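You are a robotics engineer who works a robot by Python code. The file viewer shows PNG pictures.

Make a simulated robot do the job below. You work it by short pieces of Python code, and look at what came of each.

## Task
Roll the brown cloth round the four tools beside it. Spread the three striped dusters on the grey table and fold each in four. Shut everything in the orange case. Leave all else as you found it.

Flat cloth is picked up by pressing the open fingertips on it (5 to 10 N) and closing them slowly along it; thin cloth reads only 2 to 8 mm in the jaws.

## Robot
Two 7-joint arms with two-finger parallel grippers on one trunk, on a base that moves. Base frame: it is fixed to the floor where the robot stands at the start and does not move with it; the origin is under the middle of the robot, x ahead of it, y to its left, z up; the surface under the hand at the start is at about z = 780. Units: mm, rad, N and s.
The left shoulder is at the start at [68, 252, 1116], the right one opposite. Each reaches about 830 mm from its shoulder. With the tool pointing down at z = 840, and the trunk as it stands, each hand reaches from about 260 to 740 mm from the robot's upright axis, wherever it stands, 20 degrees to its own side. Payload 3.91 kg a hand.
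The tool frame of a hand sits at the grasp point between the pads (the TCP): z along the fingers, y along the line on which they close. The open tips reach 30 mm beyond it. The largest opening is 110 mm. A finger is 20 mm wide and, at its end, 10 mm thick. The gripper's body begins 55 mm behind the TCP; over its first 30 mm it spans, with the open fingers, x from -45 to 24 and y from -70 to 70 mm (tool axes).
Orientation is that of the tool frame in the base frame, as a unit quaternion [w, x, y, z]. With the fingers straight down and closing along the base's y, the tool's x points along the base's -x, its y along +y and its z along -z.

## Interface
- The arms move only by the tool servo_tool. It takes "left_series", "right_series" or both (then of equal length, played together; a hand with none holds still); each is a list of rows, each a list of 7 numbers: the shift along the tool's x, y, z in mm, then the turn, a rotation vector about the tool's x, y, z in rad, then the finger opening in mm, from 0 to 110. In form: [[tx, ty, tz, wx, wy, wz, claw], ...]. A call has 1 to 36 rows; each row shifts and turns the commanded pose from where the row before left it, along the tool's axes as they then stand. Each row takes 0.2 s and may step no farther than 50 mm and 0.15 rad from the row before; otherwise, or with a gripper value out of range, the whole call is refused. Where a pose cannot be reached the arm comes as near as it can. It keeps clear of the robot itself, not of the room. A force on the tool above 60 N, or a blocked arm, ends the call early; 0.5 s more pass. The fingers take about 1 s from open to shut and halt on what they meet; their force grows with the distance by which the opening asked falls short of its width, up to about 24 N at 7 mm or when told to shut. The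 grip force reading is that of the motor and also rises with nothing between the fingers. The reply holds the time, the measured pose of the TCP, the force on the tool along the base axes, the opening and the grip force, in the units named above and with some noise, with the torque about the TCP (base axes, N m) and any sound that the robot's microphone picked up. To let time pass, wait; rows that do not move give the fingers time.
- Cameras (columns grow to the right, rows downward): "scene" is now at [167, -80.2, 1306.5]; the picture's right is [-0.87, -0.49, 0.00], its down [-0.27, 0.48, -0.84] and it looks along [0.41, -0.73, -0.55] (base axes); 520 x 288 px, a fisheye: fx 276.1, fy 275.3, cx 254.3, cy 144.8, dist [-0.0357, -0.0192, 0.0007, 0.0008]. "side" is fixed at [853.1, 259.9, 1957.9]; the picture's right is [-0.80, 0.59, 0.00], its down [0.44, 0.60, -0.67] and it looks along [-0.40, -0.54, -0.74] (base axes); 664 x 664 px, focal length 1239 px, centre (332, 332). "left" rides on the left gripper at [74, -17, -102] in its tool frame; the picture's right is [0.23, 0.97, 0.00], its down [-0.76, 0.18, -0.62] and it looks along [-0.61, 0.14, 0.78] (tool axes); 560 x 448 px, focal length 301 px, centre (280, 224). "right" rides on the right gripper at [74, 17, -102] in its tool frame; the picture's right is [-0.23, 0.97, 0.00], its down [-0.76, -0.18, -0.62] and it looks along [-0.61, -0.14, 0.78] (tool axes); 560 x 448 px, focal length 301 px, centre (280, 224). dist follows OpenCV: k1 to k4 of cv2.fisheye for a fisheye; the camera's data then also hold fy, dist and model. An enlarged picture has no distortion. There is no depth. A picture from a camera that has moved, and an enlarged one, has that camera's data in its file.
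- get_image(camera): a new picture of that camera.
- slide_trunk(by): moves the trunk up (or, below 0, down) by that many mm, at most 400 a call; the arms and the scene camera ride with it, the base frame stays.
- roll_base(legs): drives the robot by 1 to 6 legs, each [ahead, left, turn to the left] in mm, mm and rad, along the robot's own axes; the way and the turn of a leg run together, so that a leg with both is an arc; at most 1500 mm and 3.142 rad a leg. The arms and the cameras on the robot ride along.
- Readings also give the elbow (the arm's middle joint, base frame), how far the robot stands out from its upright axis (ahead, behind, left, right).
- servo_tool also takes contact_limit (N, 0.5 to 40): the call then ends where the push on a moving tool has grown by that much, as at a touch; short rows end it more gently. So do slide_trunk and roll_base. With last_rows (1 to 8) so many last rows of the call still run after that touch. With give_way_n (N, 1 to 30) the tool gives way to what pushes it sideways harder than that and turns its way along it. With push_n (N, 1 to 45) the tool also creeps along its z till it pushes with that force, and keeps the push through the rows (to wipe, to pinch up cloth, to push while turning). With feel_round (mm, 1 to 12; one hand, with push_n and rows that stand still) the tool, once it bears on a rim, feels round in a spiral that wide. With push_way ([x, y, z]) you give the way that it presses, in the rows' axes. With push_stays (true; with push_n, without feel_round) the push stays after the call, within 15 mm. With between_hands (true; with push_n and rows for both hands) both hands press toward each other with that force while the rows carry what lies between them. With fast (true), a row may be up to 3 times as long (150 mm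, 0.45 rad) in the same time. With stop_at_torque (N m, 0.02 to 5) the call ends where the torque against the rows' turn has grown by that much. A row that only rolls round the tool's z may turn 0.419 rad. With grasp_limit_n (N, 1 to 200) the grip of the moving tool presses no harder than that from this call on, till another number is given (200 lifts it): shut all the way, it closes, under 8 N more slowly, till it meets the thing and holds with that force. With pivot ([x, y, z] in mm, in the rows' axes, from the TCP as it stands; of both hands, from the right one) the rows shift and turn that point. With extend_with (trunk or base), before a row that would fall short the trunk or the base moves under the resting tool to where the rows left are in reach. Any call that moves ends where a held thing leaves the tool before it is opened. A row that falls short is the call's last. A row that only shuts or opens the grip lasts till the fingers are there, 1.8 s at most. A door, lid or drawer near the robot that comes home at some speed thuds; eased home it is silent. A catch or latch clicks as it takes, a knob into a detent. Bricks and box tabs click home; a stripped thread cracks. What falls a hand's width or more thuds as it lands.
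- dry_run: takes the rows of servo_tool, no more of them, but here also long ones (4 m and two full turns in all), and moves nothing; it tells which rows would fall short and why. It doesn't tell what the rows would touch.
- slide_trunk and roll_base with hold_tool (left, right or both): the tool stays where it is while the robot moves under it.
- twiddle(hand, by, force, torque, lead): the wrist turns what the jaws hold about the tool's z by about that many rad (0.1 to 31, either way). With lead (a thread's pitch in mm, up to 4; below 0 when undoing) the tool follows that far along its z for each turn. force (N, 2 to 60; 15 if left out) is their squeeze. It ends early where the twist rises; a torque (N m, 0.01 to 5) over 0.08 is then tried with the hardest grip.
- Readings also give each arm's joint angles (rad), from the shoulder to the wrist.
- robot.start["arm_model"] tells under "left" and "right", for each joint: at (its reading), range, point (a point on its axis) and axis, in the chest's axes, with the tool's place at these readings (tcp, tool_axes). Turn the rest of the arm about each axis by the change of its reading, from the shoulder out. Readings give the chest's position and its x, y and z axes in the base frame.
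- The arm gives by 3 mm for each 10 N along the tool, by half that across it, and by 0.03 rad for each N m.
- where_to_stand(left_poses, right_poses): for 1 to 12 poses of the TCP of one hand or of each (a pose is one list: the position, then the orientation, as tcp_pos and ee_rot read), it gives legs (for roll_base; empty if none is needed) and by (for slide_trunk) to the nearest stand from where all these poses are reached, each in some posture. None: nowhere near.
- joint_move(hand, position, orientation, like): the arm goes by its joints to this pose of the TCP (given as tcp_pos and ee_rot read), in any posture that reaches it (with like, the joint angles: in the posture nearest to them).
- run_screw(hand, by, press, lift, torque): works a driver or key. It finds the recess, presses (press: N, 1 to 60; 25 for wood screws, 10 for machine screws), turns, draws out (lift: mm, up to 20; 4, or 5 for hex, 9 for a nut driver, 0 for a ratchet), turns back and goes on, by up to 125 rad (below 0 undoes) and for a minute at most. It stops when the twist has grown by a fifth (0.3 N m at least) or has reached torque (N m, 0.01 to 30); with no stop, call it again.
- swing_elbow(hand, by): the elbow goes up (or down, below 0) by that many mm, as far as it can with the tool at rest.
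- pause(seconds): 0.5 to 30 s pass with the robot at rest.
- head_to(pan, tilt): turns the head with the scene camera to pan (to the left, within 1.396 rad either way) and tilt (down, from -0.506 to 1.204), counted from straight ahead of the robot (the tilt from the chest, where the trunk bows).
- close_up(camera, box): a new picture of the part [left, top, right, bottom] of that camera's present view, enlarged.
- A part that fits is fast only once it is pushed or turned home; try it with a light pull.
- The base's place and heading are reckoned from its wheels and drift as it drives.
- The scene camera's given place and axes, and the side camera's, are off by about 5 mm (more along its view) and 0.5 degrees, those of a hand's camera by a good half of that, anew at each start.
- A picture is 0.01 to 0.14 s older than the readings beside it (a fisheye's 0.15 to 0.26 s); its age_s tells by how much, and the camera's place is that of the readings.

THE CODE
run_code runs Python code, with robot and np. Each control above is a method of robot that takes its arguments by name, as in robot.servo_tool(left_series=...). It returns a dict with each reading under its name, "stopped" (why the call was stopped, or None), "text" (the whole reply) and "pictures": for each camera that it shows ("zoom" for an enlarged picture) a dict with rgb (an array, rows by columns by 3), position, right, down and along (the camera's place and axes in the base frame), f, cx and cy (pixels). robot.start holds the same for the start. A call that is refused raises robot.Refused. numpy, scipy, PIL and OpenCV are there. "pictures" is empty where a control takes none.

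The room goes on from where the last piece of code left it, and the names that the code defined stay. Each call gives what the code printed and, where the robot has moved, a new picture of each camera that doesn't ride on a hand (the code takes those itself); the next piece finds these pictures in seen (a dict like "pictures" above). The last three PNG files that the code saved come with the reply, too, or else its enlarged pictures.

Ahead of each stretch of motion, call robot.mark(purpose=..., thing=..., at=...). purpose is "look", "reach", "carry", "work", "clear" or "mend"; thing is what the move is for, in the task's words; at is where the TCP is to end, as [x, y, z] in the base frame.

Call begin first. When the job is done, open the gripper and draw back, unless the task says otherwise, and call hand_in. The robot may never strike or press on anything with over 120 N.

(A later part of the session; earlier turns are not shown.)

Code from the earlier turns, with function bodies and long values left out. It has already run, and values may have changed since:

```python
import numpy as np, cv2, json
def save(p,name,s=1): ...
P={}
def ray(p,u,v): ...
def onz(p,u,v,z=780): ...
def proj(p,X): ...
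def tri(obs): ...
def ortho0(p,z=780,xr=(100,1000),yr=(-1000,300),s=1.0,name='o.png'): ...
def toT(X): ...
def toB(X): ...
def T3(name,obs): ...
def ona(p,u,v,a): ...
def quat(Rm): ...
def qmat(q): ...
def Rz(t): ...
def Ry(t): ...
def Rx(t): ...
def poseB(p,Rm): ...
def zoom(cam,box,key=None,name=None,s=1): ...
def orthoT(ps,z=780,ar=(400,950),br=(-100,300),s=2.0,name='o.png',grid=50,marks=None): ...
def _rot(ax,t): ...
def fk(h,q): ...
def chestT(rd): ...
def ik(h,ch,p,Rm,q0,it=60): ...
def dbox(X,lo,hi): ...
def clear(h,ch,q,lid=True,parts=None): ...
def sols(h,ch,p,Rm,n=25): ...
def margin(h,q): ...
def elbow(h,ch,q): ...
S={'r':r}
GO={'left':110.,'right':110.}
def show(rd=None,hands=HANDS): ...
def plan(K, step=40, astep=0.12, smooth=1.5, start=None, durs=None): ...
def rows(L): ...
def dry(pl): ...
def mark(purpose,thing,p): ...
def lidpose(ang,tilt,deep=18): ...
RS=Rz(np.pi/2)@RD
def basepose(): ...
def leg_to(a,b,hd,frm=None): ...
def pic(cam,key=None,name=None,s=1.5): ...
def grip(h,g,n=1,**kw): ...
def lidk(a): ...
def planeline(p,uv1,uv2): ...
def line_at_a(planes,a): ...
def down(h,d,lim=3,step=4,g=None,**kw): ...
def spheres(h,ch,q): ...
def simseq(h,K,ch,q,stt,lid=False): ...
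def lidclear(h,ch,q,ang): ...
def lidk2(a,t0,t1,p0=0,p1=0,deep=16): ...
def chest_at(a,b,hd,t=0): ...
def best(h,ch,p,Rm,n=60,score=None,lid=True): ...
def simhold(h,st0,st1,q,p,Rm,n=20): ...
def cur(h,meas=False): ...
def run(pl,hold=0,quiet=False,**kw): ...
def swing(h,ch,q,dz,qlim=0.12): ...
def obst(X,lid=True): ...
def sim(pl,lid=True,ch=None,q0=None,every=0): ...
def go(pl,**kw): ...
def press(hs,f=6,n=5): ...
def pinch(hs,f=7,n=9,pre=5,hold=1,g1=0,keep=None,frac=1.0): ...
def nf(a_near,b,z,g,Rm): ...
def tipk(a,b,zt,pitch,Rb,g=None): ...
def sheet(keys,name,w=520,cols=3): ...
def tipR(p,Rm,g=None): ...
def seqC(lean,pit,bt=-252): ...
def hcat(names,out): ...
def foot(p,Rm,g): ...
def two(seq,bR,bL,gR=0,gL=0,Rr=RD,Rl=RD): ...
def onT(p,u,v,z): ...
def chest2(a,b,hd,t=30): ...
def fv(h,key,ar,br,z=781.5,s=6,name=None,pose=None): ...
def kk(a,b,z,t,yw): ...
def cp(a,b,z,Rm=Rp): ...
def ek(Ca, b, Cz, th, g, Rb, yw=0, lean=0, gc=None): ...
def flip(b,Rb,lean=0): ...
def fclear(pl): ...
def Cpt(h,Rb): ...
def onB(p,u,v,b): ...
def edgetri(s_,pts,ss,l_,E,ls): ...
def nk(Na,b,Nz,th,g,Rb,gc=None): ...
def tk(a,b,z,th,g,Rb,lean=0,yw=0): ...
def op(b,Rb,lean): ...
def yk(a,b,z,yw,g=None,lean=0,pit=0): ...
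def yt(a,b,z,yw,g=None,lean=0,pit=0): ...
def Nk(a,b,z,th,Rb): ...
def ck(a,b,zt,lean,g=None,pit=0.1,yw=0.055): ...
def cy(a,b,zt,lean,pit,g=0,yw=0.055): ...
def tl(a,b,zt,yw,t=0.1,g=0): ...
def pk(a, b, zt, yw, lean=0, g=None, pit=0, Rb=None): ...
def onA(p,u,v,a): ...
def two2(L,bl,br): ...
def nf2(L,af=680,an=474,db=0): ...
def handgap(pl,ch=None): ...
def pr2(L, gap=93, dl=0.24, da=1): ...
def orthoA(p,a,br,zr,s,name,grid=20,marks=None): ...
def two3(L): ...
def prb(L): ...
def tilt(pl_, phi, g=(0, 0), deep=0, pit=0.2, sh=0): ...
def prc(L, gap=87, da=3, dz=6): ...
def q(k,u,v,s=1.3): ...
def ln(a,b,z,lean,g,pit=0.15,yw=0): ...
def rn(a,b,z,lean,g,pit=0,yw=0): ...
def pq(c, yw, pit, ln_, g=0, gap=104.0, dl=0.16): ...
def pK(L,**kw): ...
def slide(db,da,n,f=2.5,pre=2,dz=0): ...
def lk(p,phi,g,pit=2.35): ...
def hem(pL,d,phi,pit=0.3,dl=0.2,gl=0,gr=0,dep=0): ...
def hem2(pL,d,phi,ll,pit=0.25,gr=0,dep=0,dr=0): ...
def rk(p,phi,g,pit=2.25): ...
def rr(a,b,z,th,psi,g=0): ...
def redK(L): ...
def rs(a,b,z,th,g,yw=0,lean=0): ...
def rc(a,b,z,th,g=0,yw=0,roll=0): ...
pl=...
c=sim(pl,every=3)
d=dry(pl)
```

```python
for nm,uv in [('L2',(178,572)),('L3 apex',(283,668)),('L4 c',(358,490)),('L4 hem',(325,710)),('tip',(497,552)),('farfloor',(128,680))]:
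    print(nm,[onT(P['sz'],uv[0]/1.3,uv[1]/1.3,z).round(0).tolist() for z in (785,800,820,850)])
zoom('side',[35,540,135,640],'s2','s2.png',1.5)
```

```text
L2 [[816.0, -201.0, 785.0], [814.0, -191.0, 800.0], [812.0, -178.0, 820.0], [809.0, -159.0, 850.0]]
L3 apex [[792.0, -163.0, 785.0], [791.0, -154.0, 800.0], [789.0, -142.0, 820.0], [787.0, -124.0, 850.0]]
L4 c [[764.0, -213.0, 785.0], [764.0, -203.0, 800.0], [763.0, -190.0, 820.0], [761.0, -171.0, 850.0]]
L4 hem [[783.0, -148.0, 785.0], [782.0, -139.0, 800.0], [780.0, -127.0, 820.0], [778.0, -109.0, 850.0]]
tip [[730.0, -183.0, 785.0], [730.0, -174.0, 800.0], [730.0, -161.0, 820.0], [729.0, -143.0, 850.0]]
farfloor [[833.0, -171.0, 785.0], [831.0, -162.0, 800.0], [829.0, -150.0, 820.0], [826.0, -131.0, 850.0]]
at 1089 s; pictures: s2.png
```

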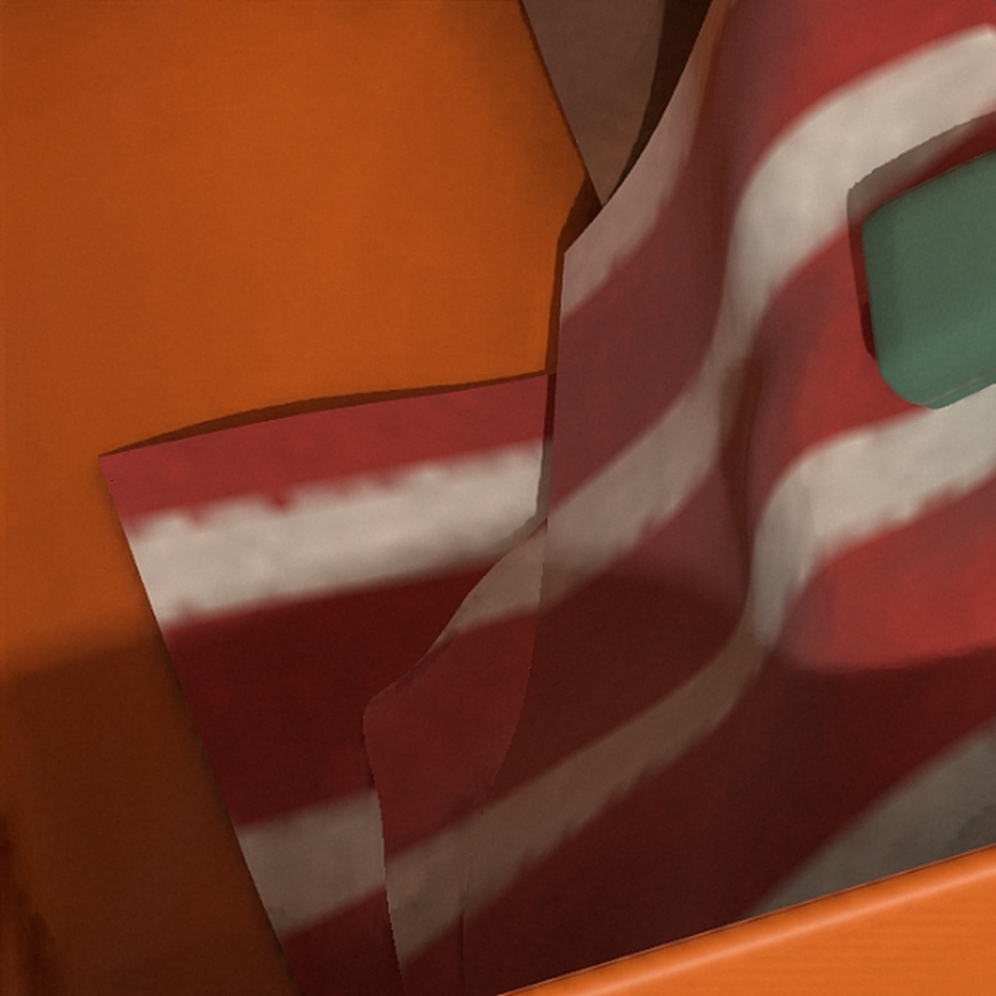

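```python
def ry(a,b,z,th,yw,g=0,roll=0): return tipR((a,b,z),Rx(roll)@Ry(-th)@Rz(yw)@RS,g)
for sg in (-1,1):
    Ks=[rc(735,-156,905,0.95,0,0,-0.1),ry(690,-140,1008,0.65,0),ry(600,-40,1020,0.35,sg*0.7),ry(480,45,975,0.05,sg*2.0),ry(385,45,890,-0.2,sg*np.pi),ry(385,45,815,-0.6,sg*np.pi),ry(420,45,798,-0.65,sg*np.pi),ry(495,45,797,-0.65,sg*np.pi)]
    pl=plan({'right':Ks},step=35,astep=0.14)
    print(sg,len(pl['right']));c=sim(pl,every=4)
    pl2=dict(pl);pl2['left']=[(*cur('left')[:2],GO['left'])]*len(pl['right']);hg=handgap(pl2)
print(robot.start['arm_model']['right'] if False else [j.get('range') if isinstance(j,dict) else j for j in robot.start['arm_model']['right'].get('joints',[])])
```

```text
-1 38
    right 0 True [ 693.3 -151.5  858.4] el [ 327.5 -329.8 1076.8] [1.81, 0.59, -1.83, 1.57, 0.25, -0.89, -0.08] (11, 'caseL', 'body')
    right 4 True [ 696.  -148.9  963.7] el [ 328.2 -339.8 1158.9] [2.1, 0.62, -1.84, 1.63, 0.81, -0.91, -0.41] (42, 'lid', 'fore')
    right 8 True [ 644.2 -106.4 1037.4] el [ 331.9 -324.9 1213.4] [2.27, 0.57, -1.75, 1.68, 1.3, -1.2, -0.32] (92, 'lid', 'fore')
    right 12 True [ 586.4  -38.  1046.1] el [ 351.3 -293.2 1224.6] [2.29, 0.46, -1.67, 1.73, 1.5, -1.4, 0.28] (106, 'lid', 'elbow')
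    right 16 True [ 540.3   -2.3 1029. ] el [ 364.5 -270.3 1224.2] [2.28, 0.38, -1.67, 1.79, 1.58, -1.49, 0.94] (104, 'lid', 'elbow')
    right 20 True [ 494.6   32.7 1011.2] el [ 374.5 -253.1 1217.1] [2.25, 0.32, -1.66, 1.84, 1.68, -1.5, 1.58] (101, 'lid', 'elbow')
    right 24 True [451.9  45.  978.9] el [ 380.1 -245.9 1205.6] [2.22, 0.29, -1.71, 1.91, 1.74, -1.47, 2.19] (95, 'lid', 'elbow')
    right 28 True [410.8  45.  938.8] el [ 382.5 -247.5 1187.1] [2.17, 0.3, -1.78, 1.98, 1.78, -1.41, 2.77] (84, 'lid', 'elbow')
    right 32 True [398.7  45.  863.1] el [ 391.4 -230.3 1132.8] [2.01, 0.24, -1.91, 1.74, 1.98, -1.38, 2.79] (77, 'lid', 'elbow')
    right 36 True [501.3  45.  821. ] el [ 402.8 -148.9 1082.2] [1.86, -0.01, -1.91, 0.99, 2.09, -1.66, 2.34] (50, 'table', 'body')
    right 37 True [513.2  45.  820.9] el [ 403.1 -136.7 1079.7] [1.85, -0.05, -1.91, 0.9, 2.09, -1.69, 2.3] (50, 'table', 'body')
 sim right worst (11, 'caseL', 'body', 0) arm (31, 'caseL', 'wrist', 0) ok True q [1.85, -0.05, -1.91, 0.9, 2.09, -1.69, 2.3]
 hand gap (26, 31, 'body', 'cam')
1 38
    right 0 True [ 693.3 -151.5  858.4] el [ 327.5 -329.8 1076.8] [1.81, 0.59, -1.83, 1.57, 0.25, -0.89, -0.08] (11, 'caseL', 'body')
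    right 4 True [ 696.  -148.9  963.7] el [ 328.2 -339.8 1158.9] [2.1, 0.62, -1.84, 1.63, 0.81, -0.91, -0.41] (42, 'lid', 'fore')
    right 8 True [ 644.2 -106.4 1037.4] el [ 327.  -328.6 1220.1] [2.3, 0.58, -1.79, 1.68, 1.35, -1.13, -0.81] (89, 'lid', 'fore')
    right 12 True [ 586.4  -38.  1046.1] el [ 345.3 -292.  1245.2] [2.37, 0.45, -1.77, 1.73, 1.56, -1.3, -1.21] (123, 'lid', 'elbow')
    right 16 True [ 540.3   -2.3 1029. ] el [ 353.1 -282.5 1239.5] [2.34, 0.42, -1.75, 1.81, 1.66, -1.33, -1.65] (117, 'lid', 'elbow')
    right 20 True [ 494.6   32.7 1011.2] el [ 367.8 -258.7 1232.6] [2.31, 0.34, -1.73, 1.86, 1.73, -1.4, -2.07] (111, 'lid', 'elbow')
    right 24 True [451.9  45.  978.9] el [ 375.3 -256.2 1207.5] [2.23, 0.33, -1.72, 1.93, 1.75, -1.4, -2.52] (94, 'lid', 'elbow')
    right 28 False [410.8  45.  938.8] el [ 373.8 -258.2 1081.9] [1.81, 0.33, -1.41, 2.0, 1.57, -1.72, -2.97] (67, 'lid', 'elbow')
    right 29 False [400.5  45.  928.7] el [ 368.7 -282.  1143.8] [2.03, 0.41, -1.68, 2.05, 1.71, -1.49, -2.97] (64, 'lid', 'elbow')
    right 30 False [393.8  45.  914.4] el [ 361.2 -294.1 1127.5] [1.97, 0.45, -1.68, 2.06, 1.71, -1.52, -2.97] (65, 'lid', 'elbow')
    right 31 False [395.   45.  890.3] el [ 363.5 -285.4 1101.9] [1.89, 0.42, -1.68, 2.01, 1.75, -1.57, -2.97] (64, 'caseN', 'body')
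    right 32 False [398.7  45.  863.1] el [ 285.5 -190.6  895.1] [1.11, 0.16, -0.82, 1.85, 1.38, -1.98, -2.97] (41, 'caseL', 'fore')
    right 33 False [410.4  45.  839.4] el [ 291.2 -184.4  898.3] [1.12, 0.14, -0.82, 1.75, 1.43, -1.98, -2.97] (27, 'caseN', 'fore')
    right 34 False [437.7  45.  825.3] el [ 285.6 -163.9  889.3] [1.09, 0.08, -0.88, 1.76, 1.34, -1.98, -2.97] (37, 'caseN', 'fore')
    right 35 False [471.   45.  821.4] el [ 298.9 -160.8  900.3] [1.14, 0.07, -0.87, 1.68, 1.34, -1.98, -2.97] (32, 'caseL', 'fore')
    right 36 False [501.3  45.  821. ] el [ 357.5 -196.9  982.8] [1.48, 0.16, -1.25, 1.66, 1.61, -1.98, -2.97] (61, 'caseL', 'fore')
    right 37 False [513.2  45.  820.9] el [ 359.5 -195.2  985.4] [1.49, 0.15, -1.25, 1.64, 1.61, -1.98, -2.97] (62, 'caseL', 'fore')
 sim right worst (11, 'caseL', 'body', 0) arm (27, 'caseN', 'fore', 33) ok False q [1.49, 0.15, -1.25, 1.64, 1.61, -1.98, -2.97]
 hand gap (37, 36, 'body', 'cam')
[]
at 1089 s; pictures: none, as the robot has not moved
```

```python
Ks=[rc(735,-158,905,0.95,0,0,-0.1),ry(690,-145,1012,0.65,0),ry(600,-40,1022,0.35,-0.7),ry(480,45,975,0.05,-2.0),ry(392,45,905,-0.2,-np.pi+0.02),ry(388,45,820,-0.6,-np.pi+0.02)]
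pl=plan({'right':Ks},step=32,astep=0.135)
print(len(pl['right']));c=sim(pl);d=dry(pl)
if d and c>5:
    mark('mend','red striped duster',pl['right'][-1][0])
    run(pl)
    pic('right','pr','pr.png');pic('left','pl','pl.png');zoom('scene',[240,160,350,260],'z1','z1.png',1.5)
```

```text
36
 sim right worst (11, 'caseL', 'body', 0) arm (31, 'caseL', 'wrist', 0) ok True q [1.92, 0.21, -1.88, 1.6, 2.02, -1.48, 2.68]
dry 35 rows: every row is in reach
t 1096.1 stopped: None | base [ 61.8 137.1] -0.178 chest z 1154.8
  right p [403.9  44.5 844.9] z [-0.56, 0.01, -0.83] x [-0.01, 1.0, 0.02] F [-0.5 -0.3 -0.3] op 3.9 gf 18.0 el [ 390.4 -222.8 1101.1] q [1.91, 0.22, -1.87, 1.61, 2.01, -1.48, 2.68]
   * right joints allow a turn about the tool's z of [0.698, -5.76]
   * stops so far 1
at 1097 s; pictures: scene, side, pr.png, pl.png, z1.png
```

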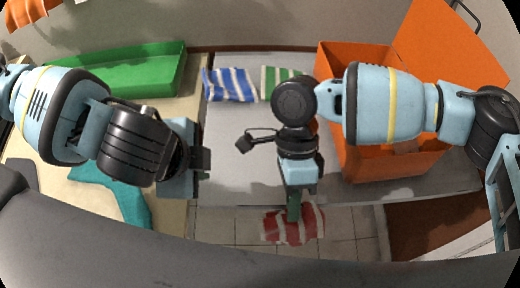

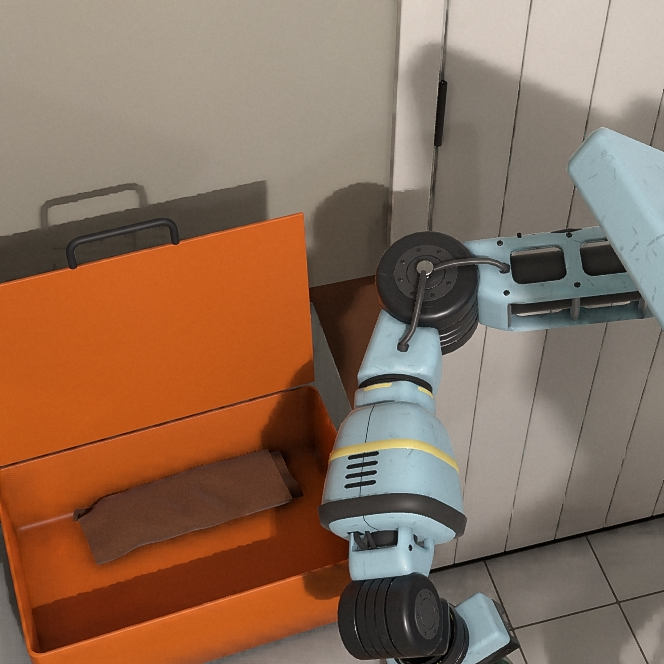

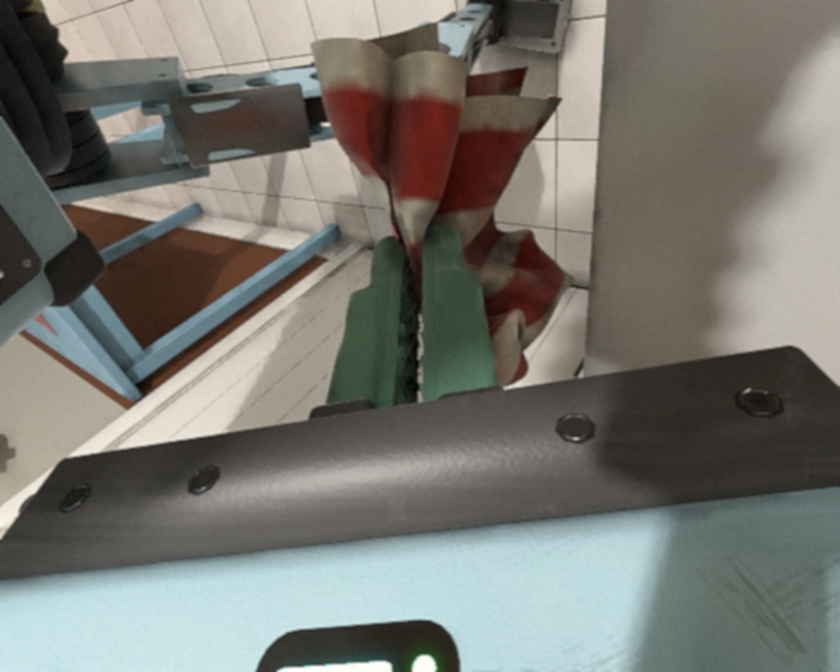

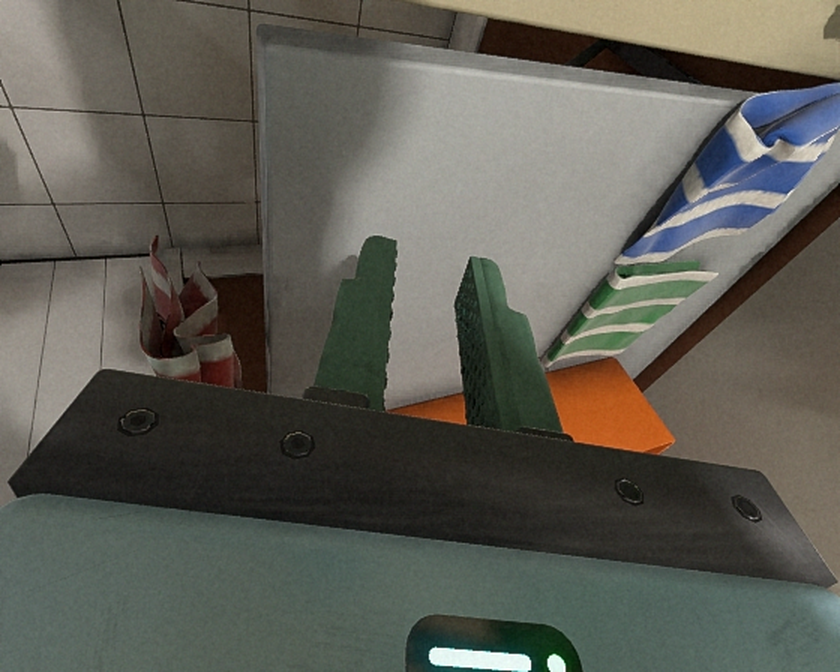

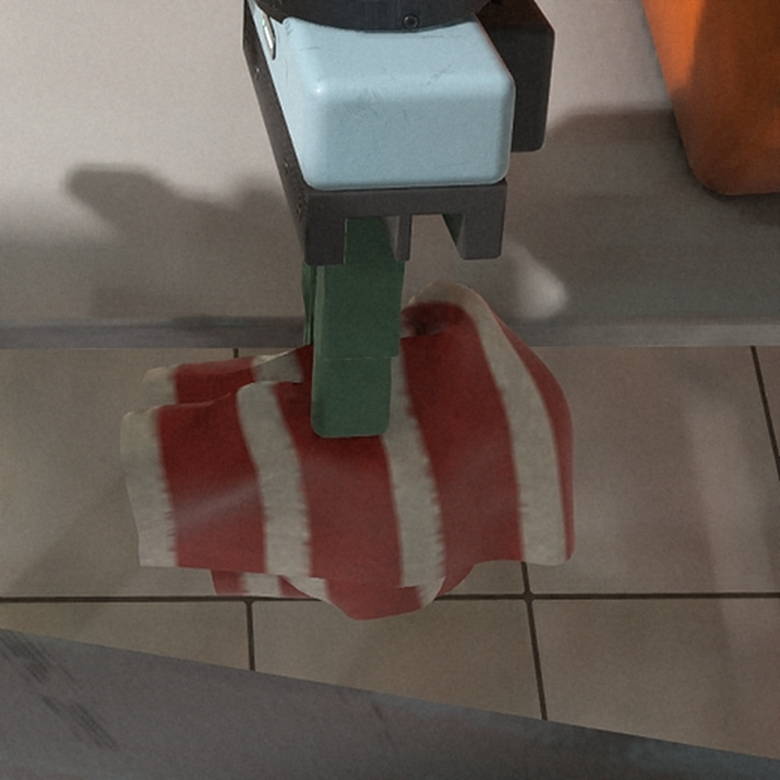

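```python
zoom('left',[75,145,185,265],'z2','z2.png',1.6)
zoom('right',[200,0,400,160],'z3','z3.png',1.5)
```

```text
at 1097 s; pictures: z2.png, z3.png
```

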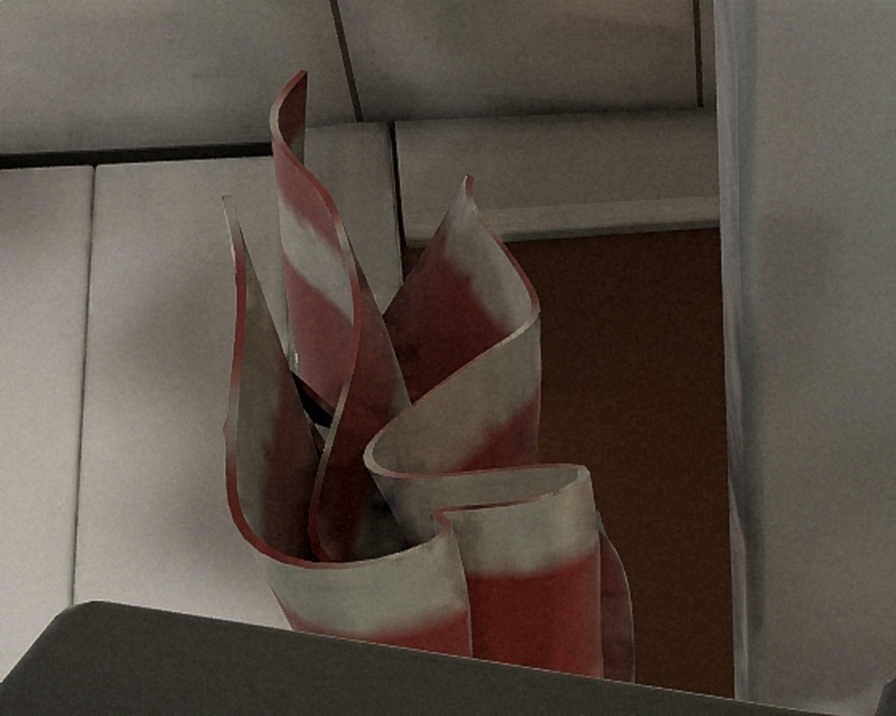

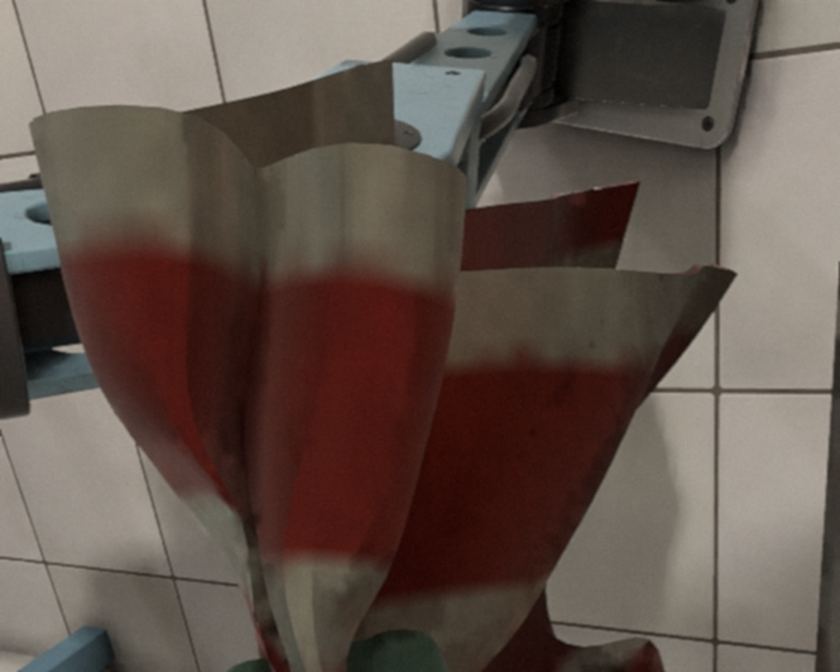

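```python
Y=-np.pi+0.02
pl=plan({'right':[ry(405,45,803,-0.68,Y),ry(440,45,799,-0.7,Y),ry(494,45,797,-0.7,Y)]},step=[12,12,13])
print(len(pl['right']));c=sim(pl);d=dry(pl);fclear(pl)
pl2=dict(pl);pl2['left']=[(*cur('left')[:2],GO['left'])]*len(pl['right']);hg=handgap(pl2)
if d and c>5 and hg>10:
    mark('mend','red striped duster',pl['right'][-1][0])
    run(pl)
    pic('right','pr','pr.png');zoom('left',[140,140,300,280],'z2','z2.png',1.5);zoom('scene',[240,150,350,250],'z1','z1.png',1.5)
```

```text
12
 sim right worst (45, 'table', 'body', 9) arm (47, 'caseL', 'fore', 6) ok True q [1.81, -0.07, -1.87, 0.82, 2.07, -1.76, 2.25]
dry 11 rows: every row is in reach
 fingers vs table right (np.float64(10.4), 11, array([502.,  34., 790.]))
 hand gap (58, 0, 'body', 'cam')
t 1099.6 stopped: None | base [ 61.8 137.1] -0.178 chest z 1155.1
  right p [514.1  45.  819.8] z [-0.64, -0.01, -0.77] x [-0.02, 1.0, 0.01] F [-0.8 -0.3 -0.4] op 3.9 gf 17.9 el [ 400.5 -124.9 1069.1] q [1.81, -0.08, -1.87, 0.81, 2.05, -1.77, 2.25]
   * right joints allow a turn about the tool's z of [0.873, -5.236]
   * stops so far 1
at 1100 s; pictures: scene, side, pr.png, z2.png, z1.png
```

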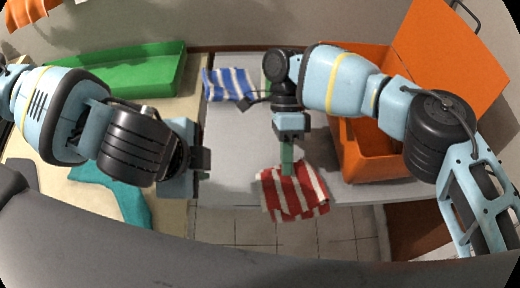

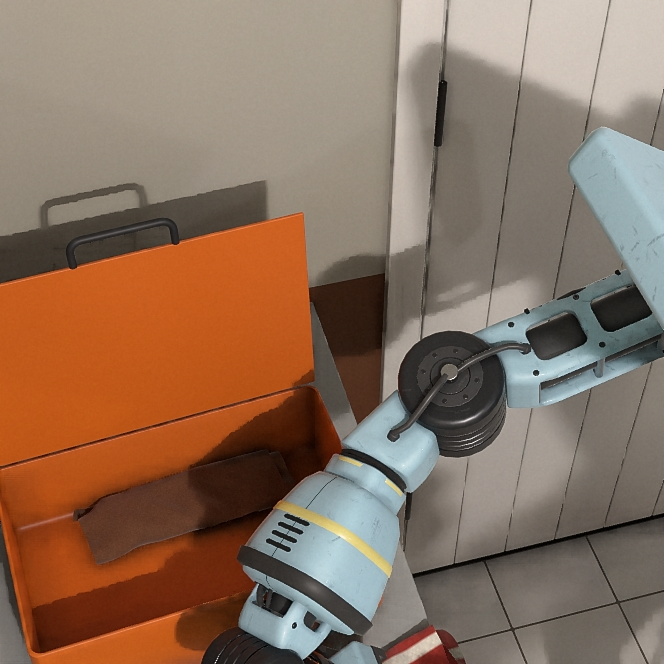

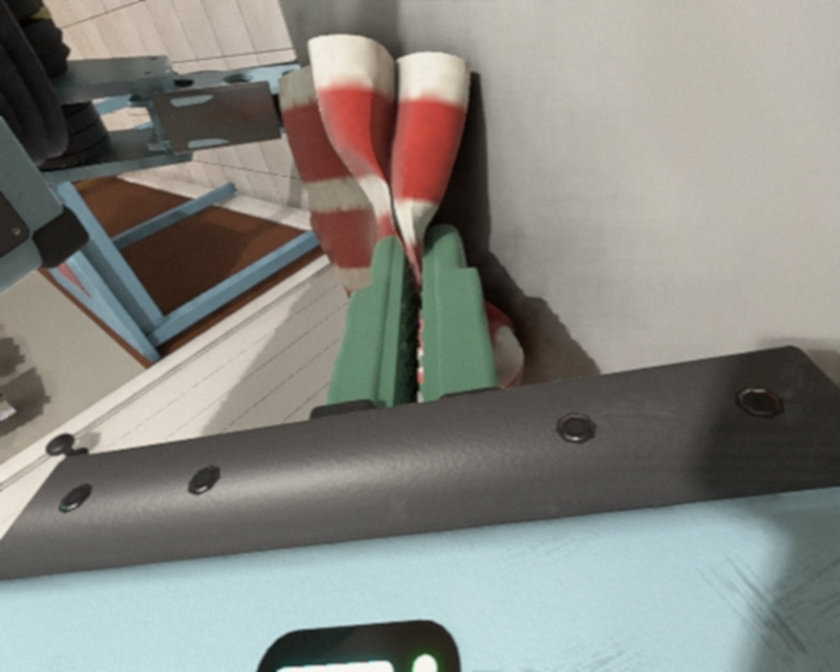

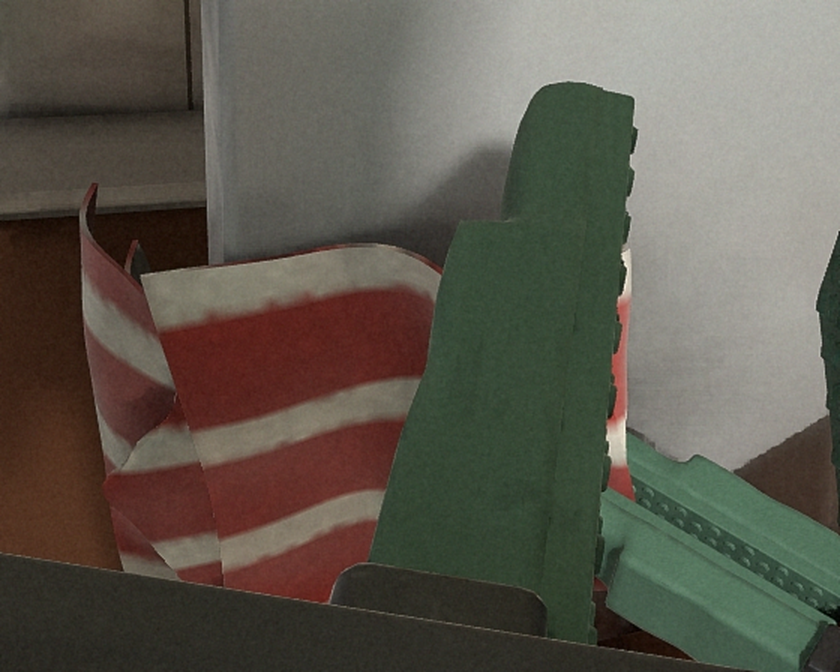

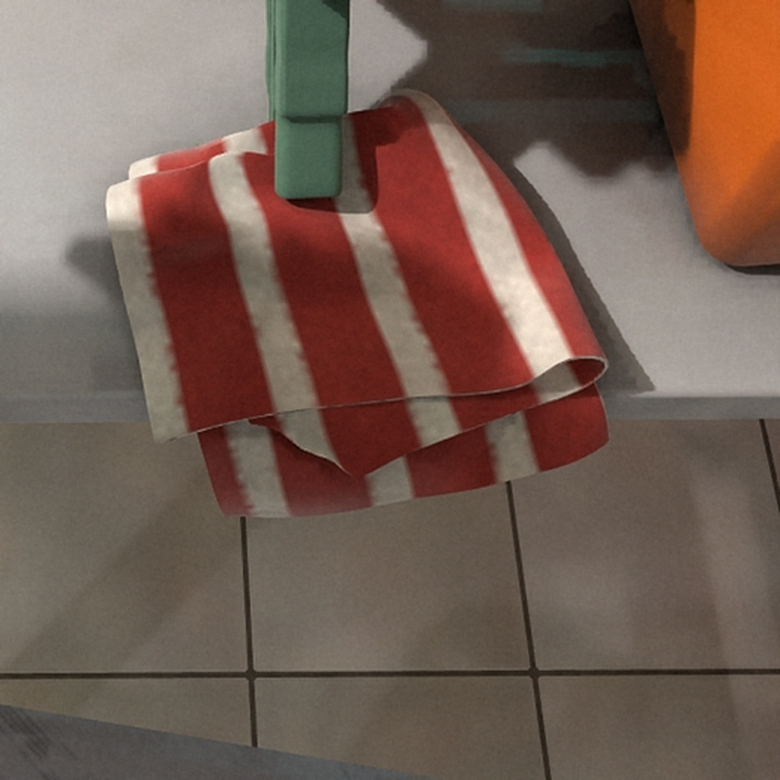

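```python
T3('L2 corner',[q('z1',222,516,1.5),q('z2',95,184,1.5)])
T3('L4 corner',[q('z1',156,442,1.5),q('z2',141,274,1.5)])
T3('L3 apex',[q('z1',358,477,1.5),q('z2',104,482,1.5)])
for z in (760,770): print('L1',onT(P['z2'],135/1.5,241/1.5,z))
zoom('side',[370,604,490,664],'sz','sz.png',1.3)
orthoT(P['z1'],780,(370,560),(-70,130),4,'o.png',20)
```

```text
L2 corner [411.   71.7 726.8] [1.5 1.5]
L4 corner [417.6  95.  777.2] [0.1 0.1]
L3 apex [405.6  34.6 778.7] [0.3 0.3]
L1 [417.8  86.3 760. ]
L1 [417.4  96.4 770. ]
at 1100 s; pictures: sz.png, o.png
```

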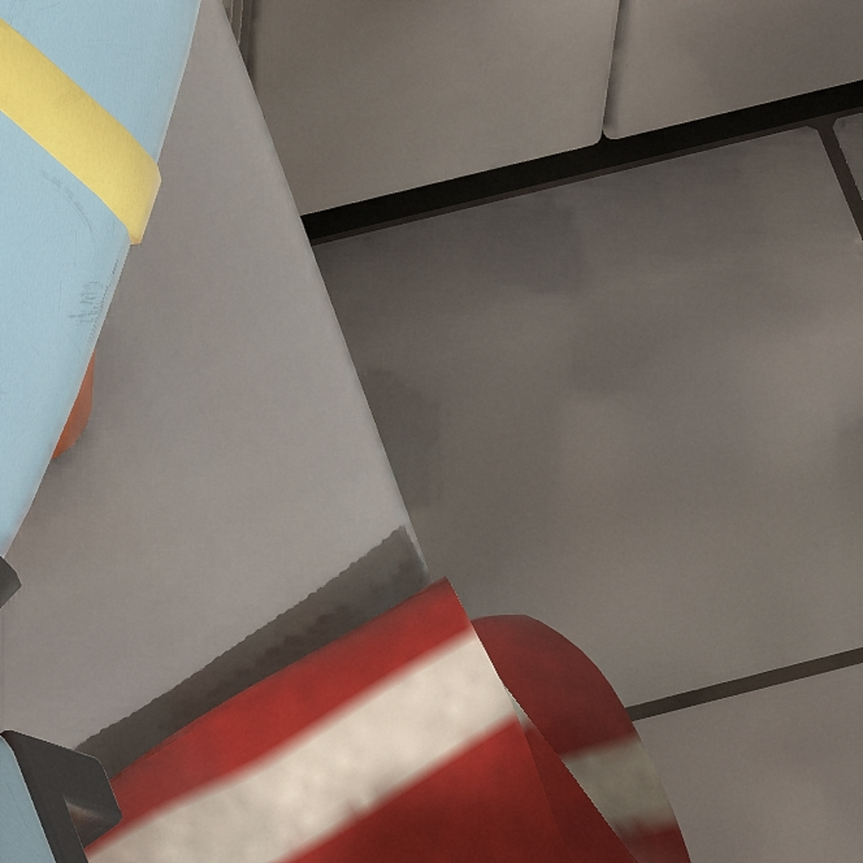

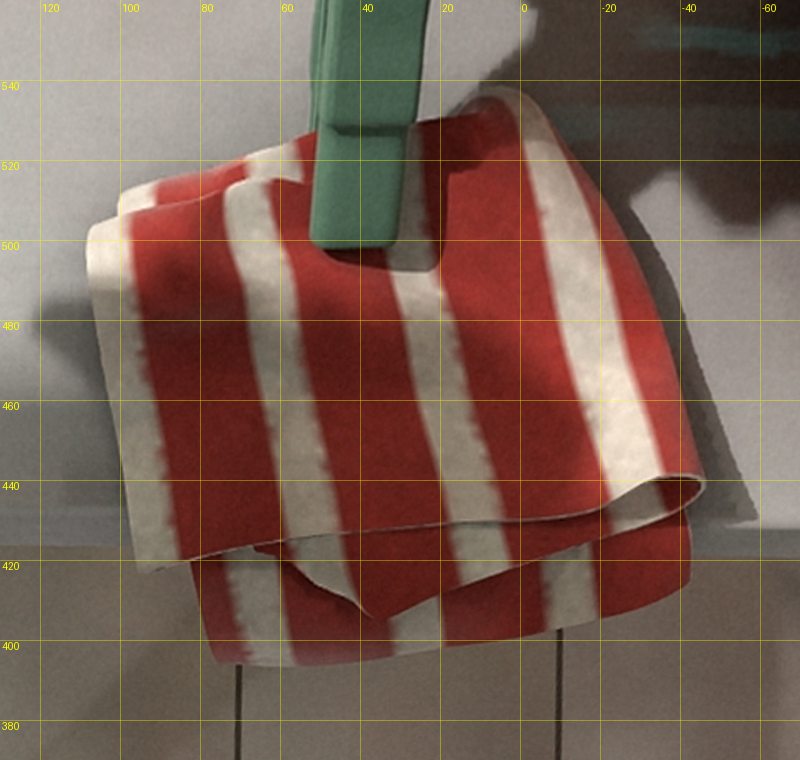

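```python
T3('stripe hem R',[q('z1',540,470,1.5),q('sz',640,738,1.3)])
T3('stripe hem L',[q('z1',497,483,1.5),q('sz',673,815,1.3)])
T3('tube corner',[q('z1',608,440,1.5),q('sz',525,616,1.3)])
T3('top tube',[q('z1',607,366,1.5),q('sz',447,578,1.3)])
Y=-np.pi+0.02
Ks=[ry(494,45,803,-0.7,Y,18),ry(524,45,826,-0.7,Y,18),ry(525,42,860,-0.35,Y+0.25,22),ry(470,20,880,0.1,-1.5,40),ry(395,-10,840,0.8,-0.3,60),ry(385,-15,772,1.3,0,60)]
pl=plan({'right':Ks},step=[8,12,20,30,30,25],durs=[3,0,0,0,0,0],astep=0.135)
print(len(pl['right']));c=sim(pl,every=4);d=dry(pl) if len(pl['right'])<=37 else None;fclear(pl)
pl2=dict(pl);pl2['left']=[(*cur('left')[:2],GO['left'])]*len(pl['right']);hg=handgap(pl2)
```

```text
stripe hem R [408.2 -21.2 770.3] [1.5 1.5]
stripe hem L [406.4  -9.5 765.7] [0.5 0.5]
tube corner [417.5 -44.3 769.7] [1.1 1.1]
top tube [432.3 -40.7 794.2] [0.9 0.9]
37
    right 0 True [514.1  45.  819.8] el [ 400.7 -124.5 1068.4] [1.81, -0.08, -1.87, 0.81, 2.06, -1.77, 2.25] (45, 'table', 'body')
    right 4 True [516.6  45.  828.2] el [ 401.7 -125.6 1072.7] [1.82, -0.08, -1.86, 0.81, 2.06, -1.78, 2.25] (53, 'table', 'body')
    right 8 True [540.6  44.  862.2] el [ 406.6 -133.1 1101. ] [1.91, -0.06, -1.84, 0.86, 2.03, -1.74, 2.19] (70, 'caseL', 'body')
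    right 12 True [523.2  38.1 892. ] el [ 401.  -197.6 1145.2] [2.04, 0.14, -1.82, 1.38, 1.85, -1.52, 2.07] (94, 'caseL', 'body')
    right 16 True [497.5  29.8 900.2] el [ 392.  -227.9 1161.5] [2.09, 0.23, -1.83, 1.67, 1.68, -1.43, 1.77] (83, 'lid', 'elbow')
    right 20 True [471.9  21.6 908.3] el [ 377.2 -262.8 1172.6] [2.13, 0.34, -1.83, 1.94, 1.51, -1.33, 1.44] (74, 'lid', 'elbow')
    right 24 True [437.2  10.4 894.3] el [ 377.4 -259.2 1186.3] [2.18, 0.33, -1.97, 2.2, 1.18, -1.35, 1.33] (81, 'lid', 'elbow')
    right 28 True [400.4  -1.4 875. ] el [ 388.3 -231.4 1189. ] [2.21, 0.23, -2.19, 2.43, 0.75, -1.47, 1.3] (92, 'lid', 'elbow')
    right 30 False [382.   -7.3 865.4] el [ 396.4 -210.6 1175.5] [2.17, 0.16, -2.33, 2.48, 0.51, -1.57, 1.25] (98, 'lid', 'elbow')
    right 31 False [374.1  -9.8 857.1] el [ 401.1 -196.6 1157.4] [2.12, 0.11, -2.41, 2.48, 0.38, -1.66, 1.22] (102, 'lid', 'elbow')
    right 32 False [369.2 -11.2 840.8] el [ 405.4 -174.2 1134.4] [2.06, 0.03, -2.52, 2.48, 0.25, -1.81, 1.25] (116, 'lid', 'elbow')
    right 36 True [356.1 -15.  780. ] el [ 310.5 -262.1  954.8] [1.45, 0.35, -2.42, 2.19, -0.65, -1.98, 0.5] (114, 'caseN', 'elbow')
 sim right worst (45, 'table', 'body', 0) arm (50, 'caseL', 'fore', 0) ok False q [1.45, 0.35, -2.42, 2.19, -0.65, -1.98, 0.5]
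dry 36 rows: right hand would fall short: row 31, 34, 35 (row 31: joint 4 at its end (1 is at the shoulder); short by 9.0 mm and 0.105 rad; another posture of the arm reaches the last pose; with extend_with the robot looks for a place from which the rows are in reach)
 fingers vs table right (np.float64(10.3), 0, array([503.,  34., 790.]))
 hand gap (54, 13, 'body', 'cam')
at 1100 s; pictures: scene, side
```

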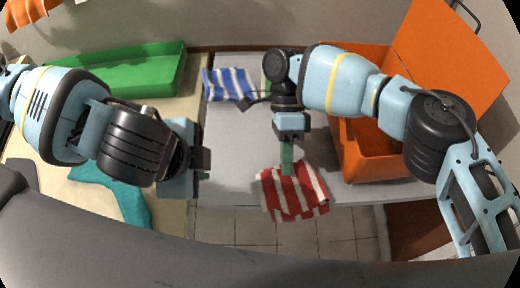

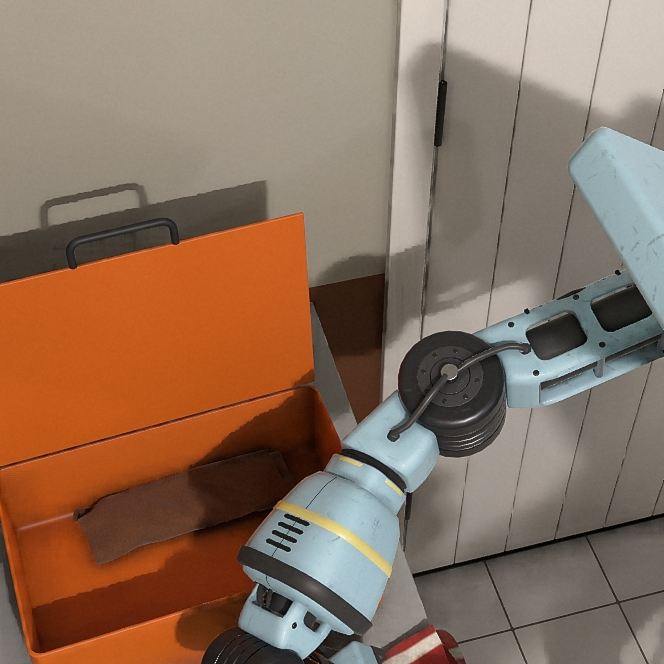

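```python
Ks=[ry(487,45,799,-0.7,Y,0),ry(487,45,803,-0.7,Y,20),ry(518,45,828,-0.7,Y,20),ry(522,42,858,-0.35,Y+0.25,24),ry(470,18,862,0.1,-1.5,36),ry(415,-10,830,0.55,-0.35,50),rc(385,-26,780,1.15,52,0.2)]
pl=plan({'right':Ks},step=[7,8,13,22,30,30,25],durs=[0,3,0,0,0,0,0],astep=0.14)
print(len(pl['right']));c=sim(pl);fclear(pl)
d=dry({'right':pl['right'][:37]})
pl2=dict(pl);pl2['left']=[(*cur('left')[:2],GO['left'])]*len(pl['right']);hg=handgap(pl2)
if d and c>5 and hg>10:
    mark('mend','red striped duster',pl['right'][-1][0])
    run(pl)
    pic('right','pr','pr.png');zoom('left',[140,140,300,280],'z2','z2.png',1.5);zoom('scene',[240,150,350,250],'z1','z1.png',1.5)
```

```text
38
 sim right worst (45, 'table', 'body', 0) arm (50, 'caseL', 'fore', 0) ok True q [1.65, 0.47, -2.54, 2.35, -0.59, -1.71, 0.51]
 fingers vs table right (np.float64(10.3), 0, array([503.,  34., 790.]))
dry 36 rows: every row is in reach
 hand gap (53, 14, 'body', 'cam')
t 1108.7 stopped: None | base [ 61.7 137. ] -0.178 chest z 1154.8
  right p [358.3 -31.1 793. ] z [0.89, 0.18, -0.41] x [0.2, -0.98, -0.0] F [-0.8  0.  -0.3] op 50.6 gf 0.1 el [ 330.6 -295.9 1019. ] q [1.68, 0.44, -2.56, 2.35, -0.57, -1.73, 0.55]
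   * right joints allow a turn about the tool's z of [4.538, -3.491]
   * stops so far 1
at 1109 s; pictures: scene, side, pr.png, z2.png, z1.png
```

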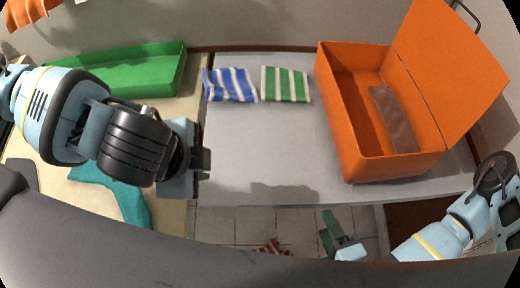

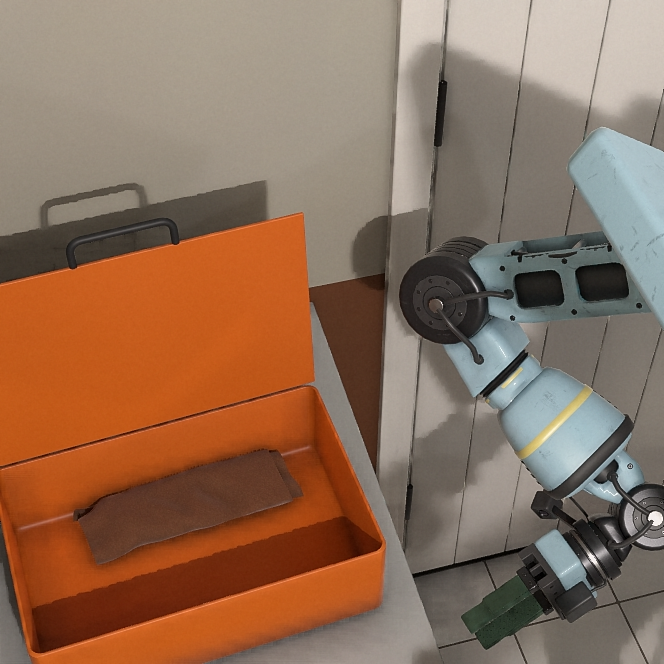

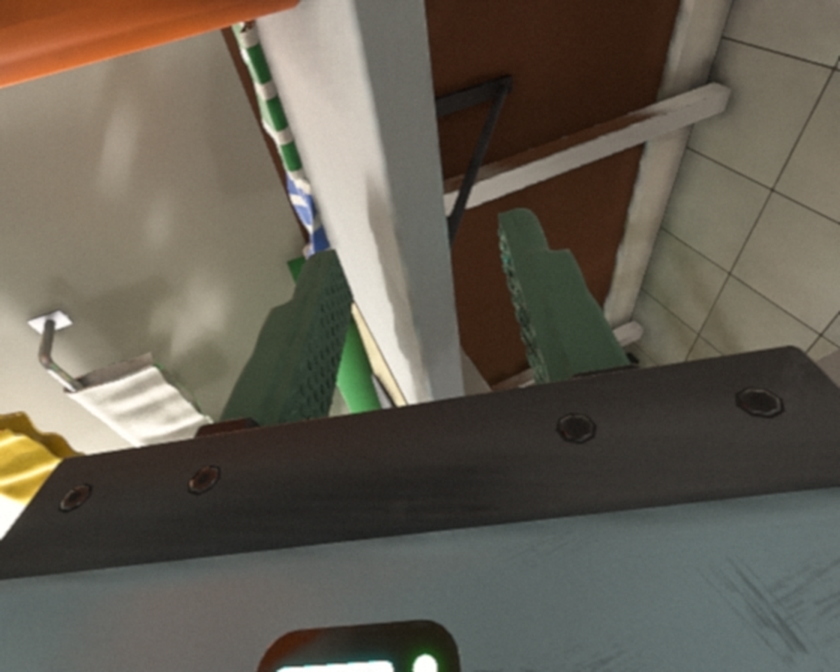

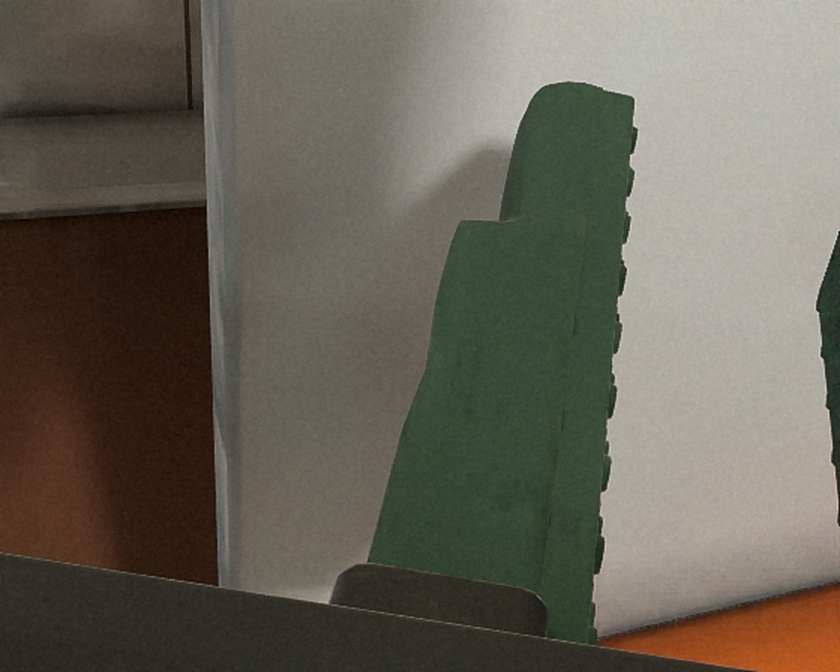

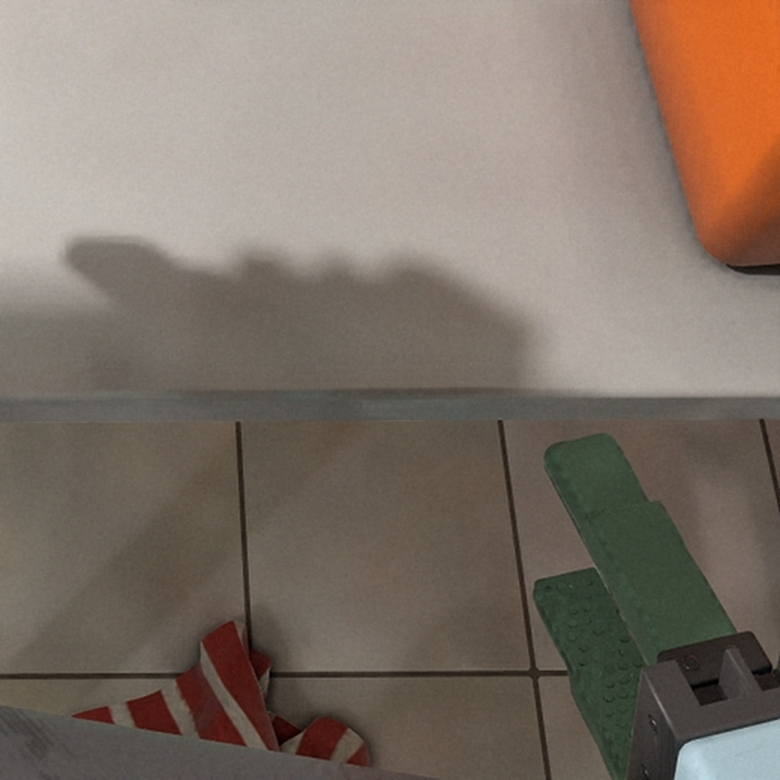

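```python
print(S['r']['text'][-900:])
for uv in [(235,622),(75,716),(365,760),(275,748)]: print(onT(P['z1'],uv[0]/1.5,uv[1]/1.5,5))
pic('left','pl','pl.png');pic('scene','sc','sc.png',2)
print(robot.start['arm_model'].keys(), [k for k in S['r'] if k not in('text','pictures')])
```

```text
4, 0.538, 0.032]
left_ft_force: [0.7, 0.8, 0.0]
left_torque: [-0.08, 0.09, -0.06]
left_opening: 23.0
left_grip_force: 0.0
left_joint angles: [2.046, 0.785, -1.895, 2.485, 0.883, -1.328, 0.391]
left_elbow: [618.9, 343.0, 1142.1]
right_tcp_pos: [323.9, -156.3, 793.0]
right_ee_rot: [0.351, -0.543, 0.641, -0.413]
right_ft_force: [-0.7, 0.3, -0.3]
right_torque: [0.0, -0.08, 0.03]
right_opening: 50.6
right_grip_force: 0.1
right_joint angles: [1.681, 0.438, -2.562, 2.353, -0.569, -1.733, 0.546]
right_elbow: [204.0, -394.0, 1019.0]
right joints allow a turn about the tool's z of: [4.538, -3.491]
trunk travel left (down, up): [-409.0, 105.0]
robot x, y, heading: [106.3, 106.2, -0.541]
stands out: [430.0, 290.0, 540.0, 450.0]
chest position: [143.0, 84.8, 1154.8]
chest axes: [[0.7695, -0.4657, -0.4371], [0.5177, 0.8555, 0.0], [0.374, -0.2263, 0.8994]]
head pan, tilt: [0.161, 0.998]
stops so far: 1
[545.3  11.9   5. ]
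[484.7 126.7   5. ]
[452.2 -71.2   5. ]
[461.1 -10.2   5. ]
dict_keys(['left', 'right']) ['stopped', 'clock', 'left_tcp_pos', 'left_ee_rot', 'left_ft_force', 'left_torque', 'left_opening', 'left_grip_force', 'left_joint angles', 'left_elbow', 'right_tcp_pos', 'right_ee_rot', 'right_ft_force', 'right_torque', 'right_opening', 'right_grip_force', 'right_joint angles', 'right_elbow', "right joints allow a turn about the tool's z of", 'trunk travel left (down, up)', 'robot x, y, heading', 'stands out', 'chest position', 'chest axes', 'head pan, tilt', 'stops so far']
at 1109 s; pictures: pl.png, sc.png
```

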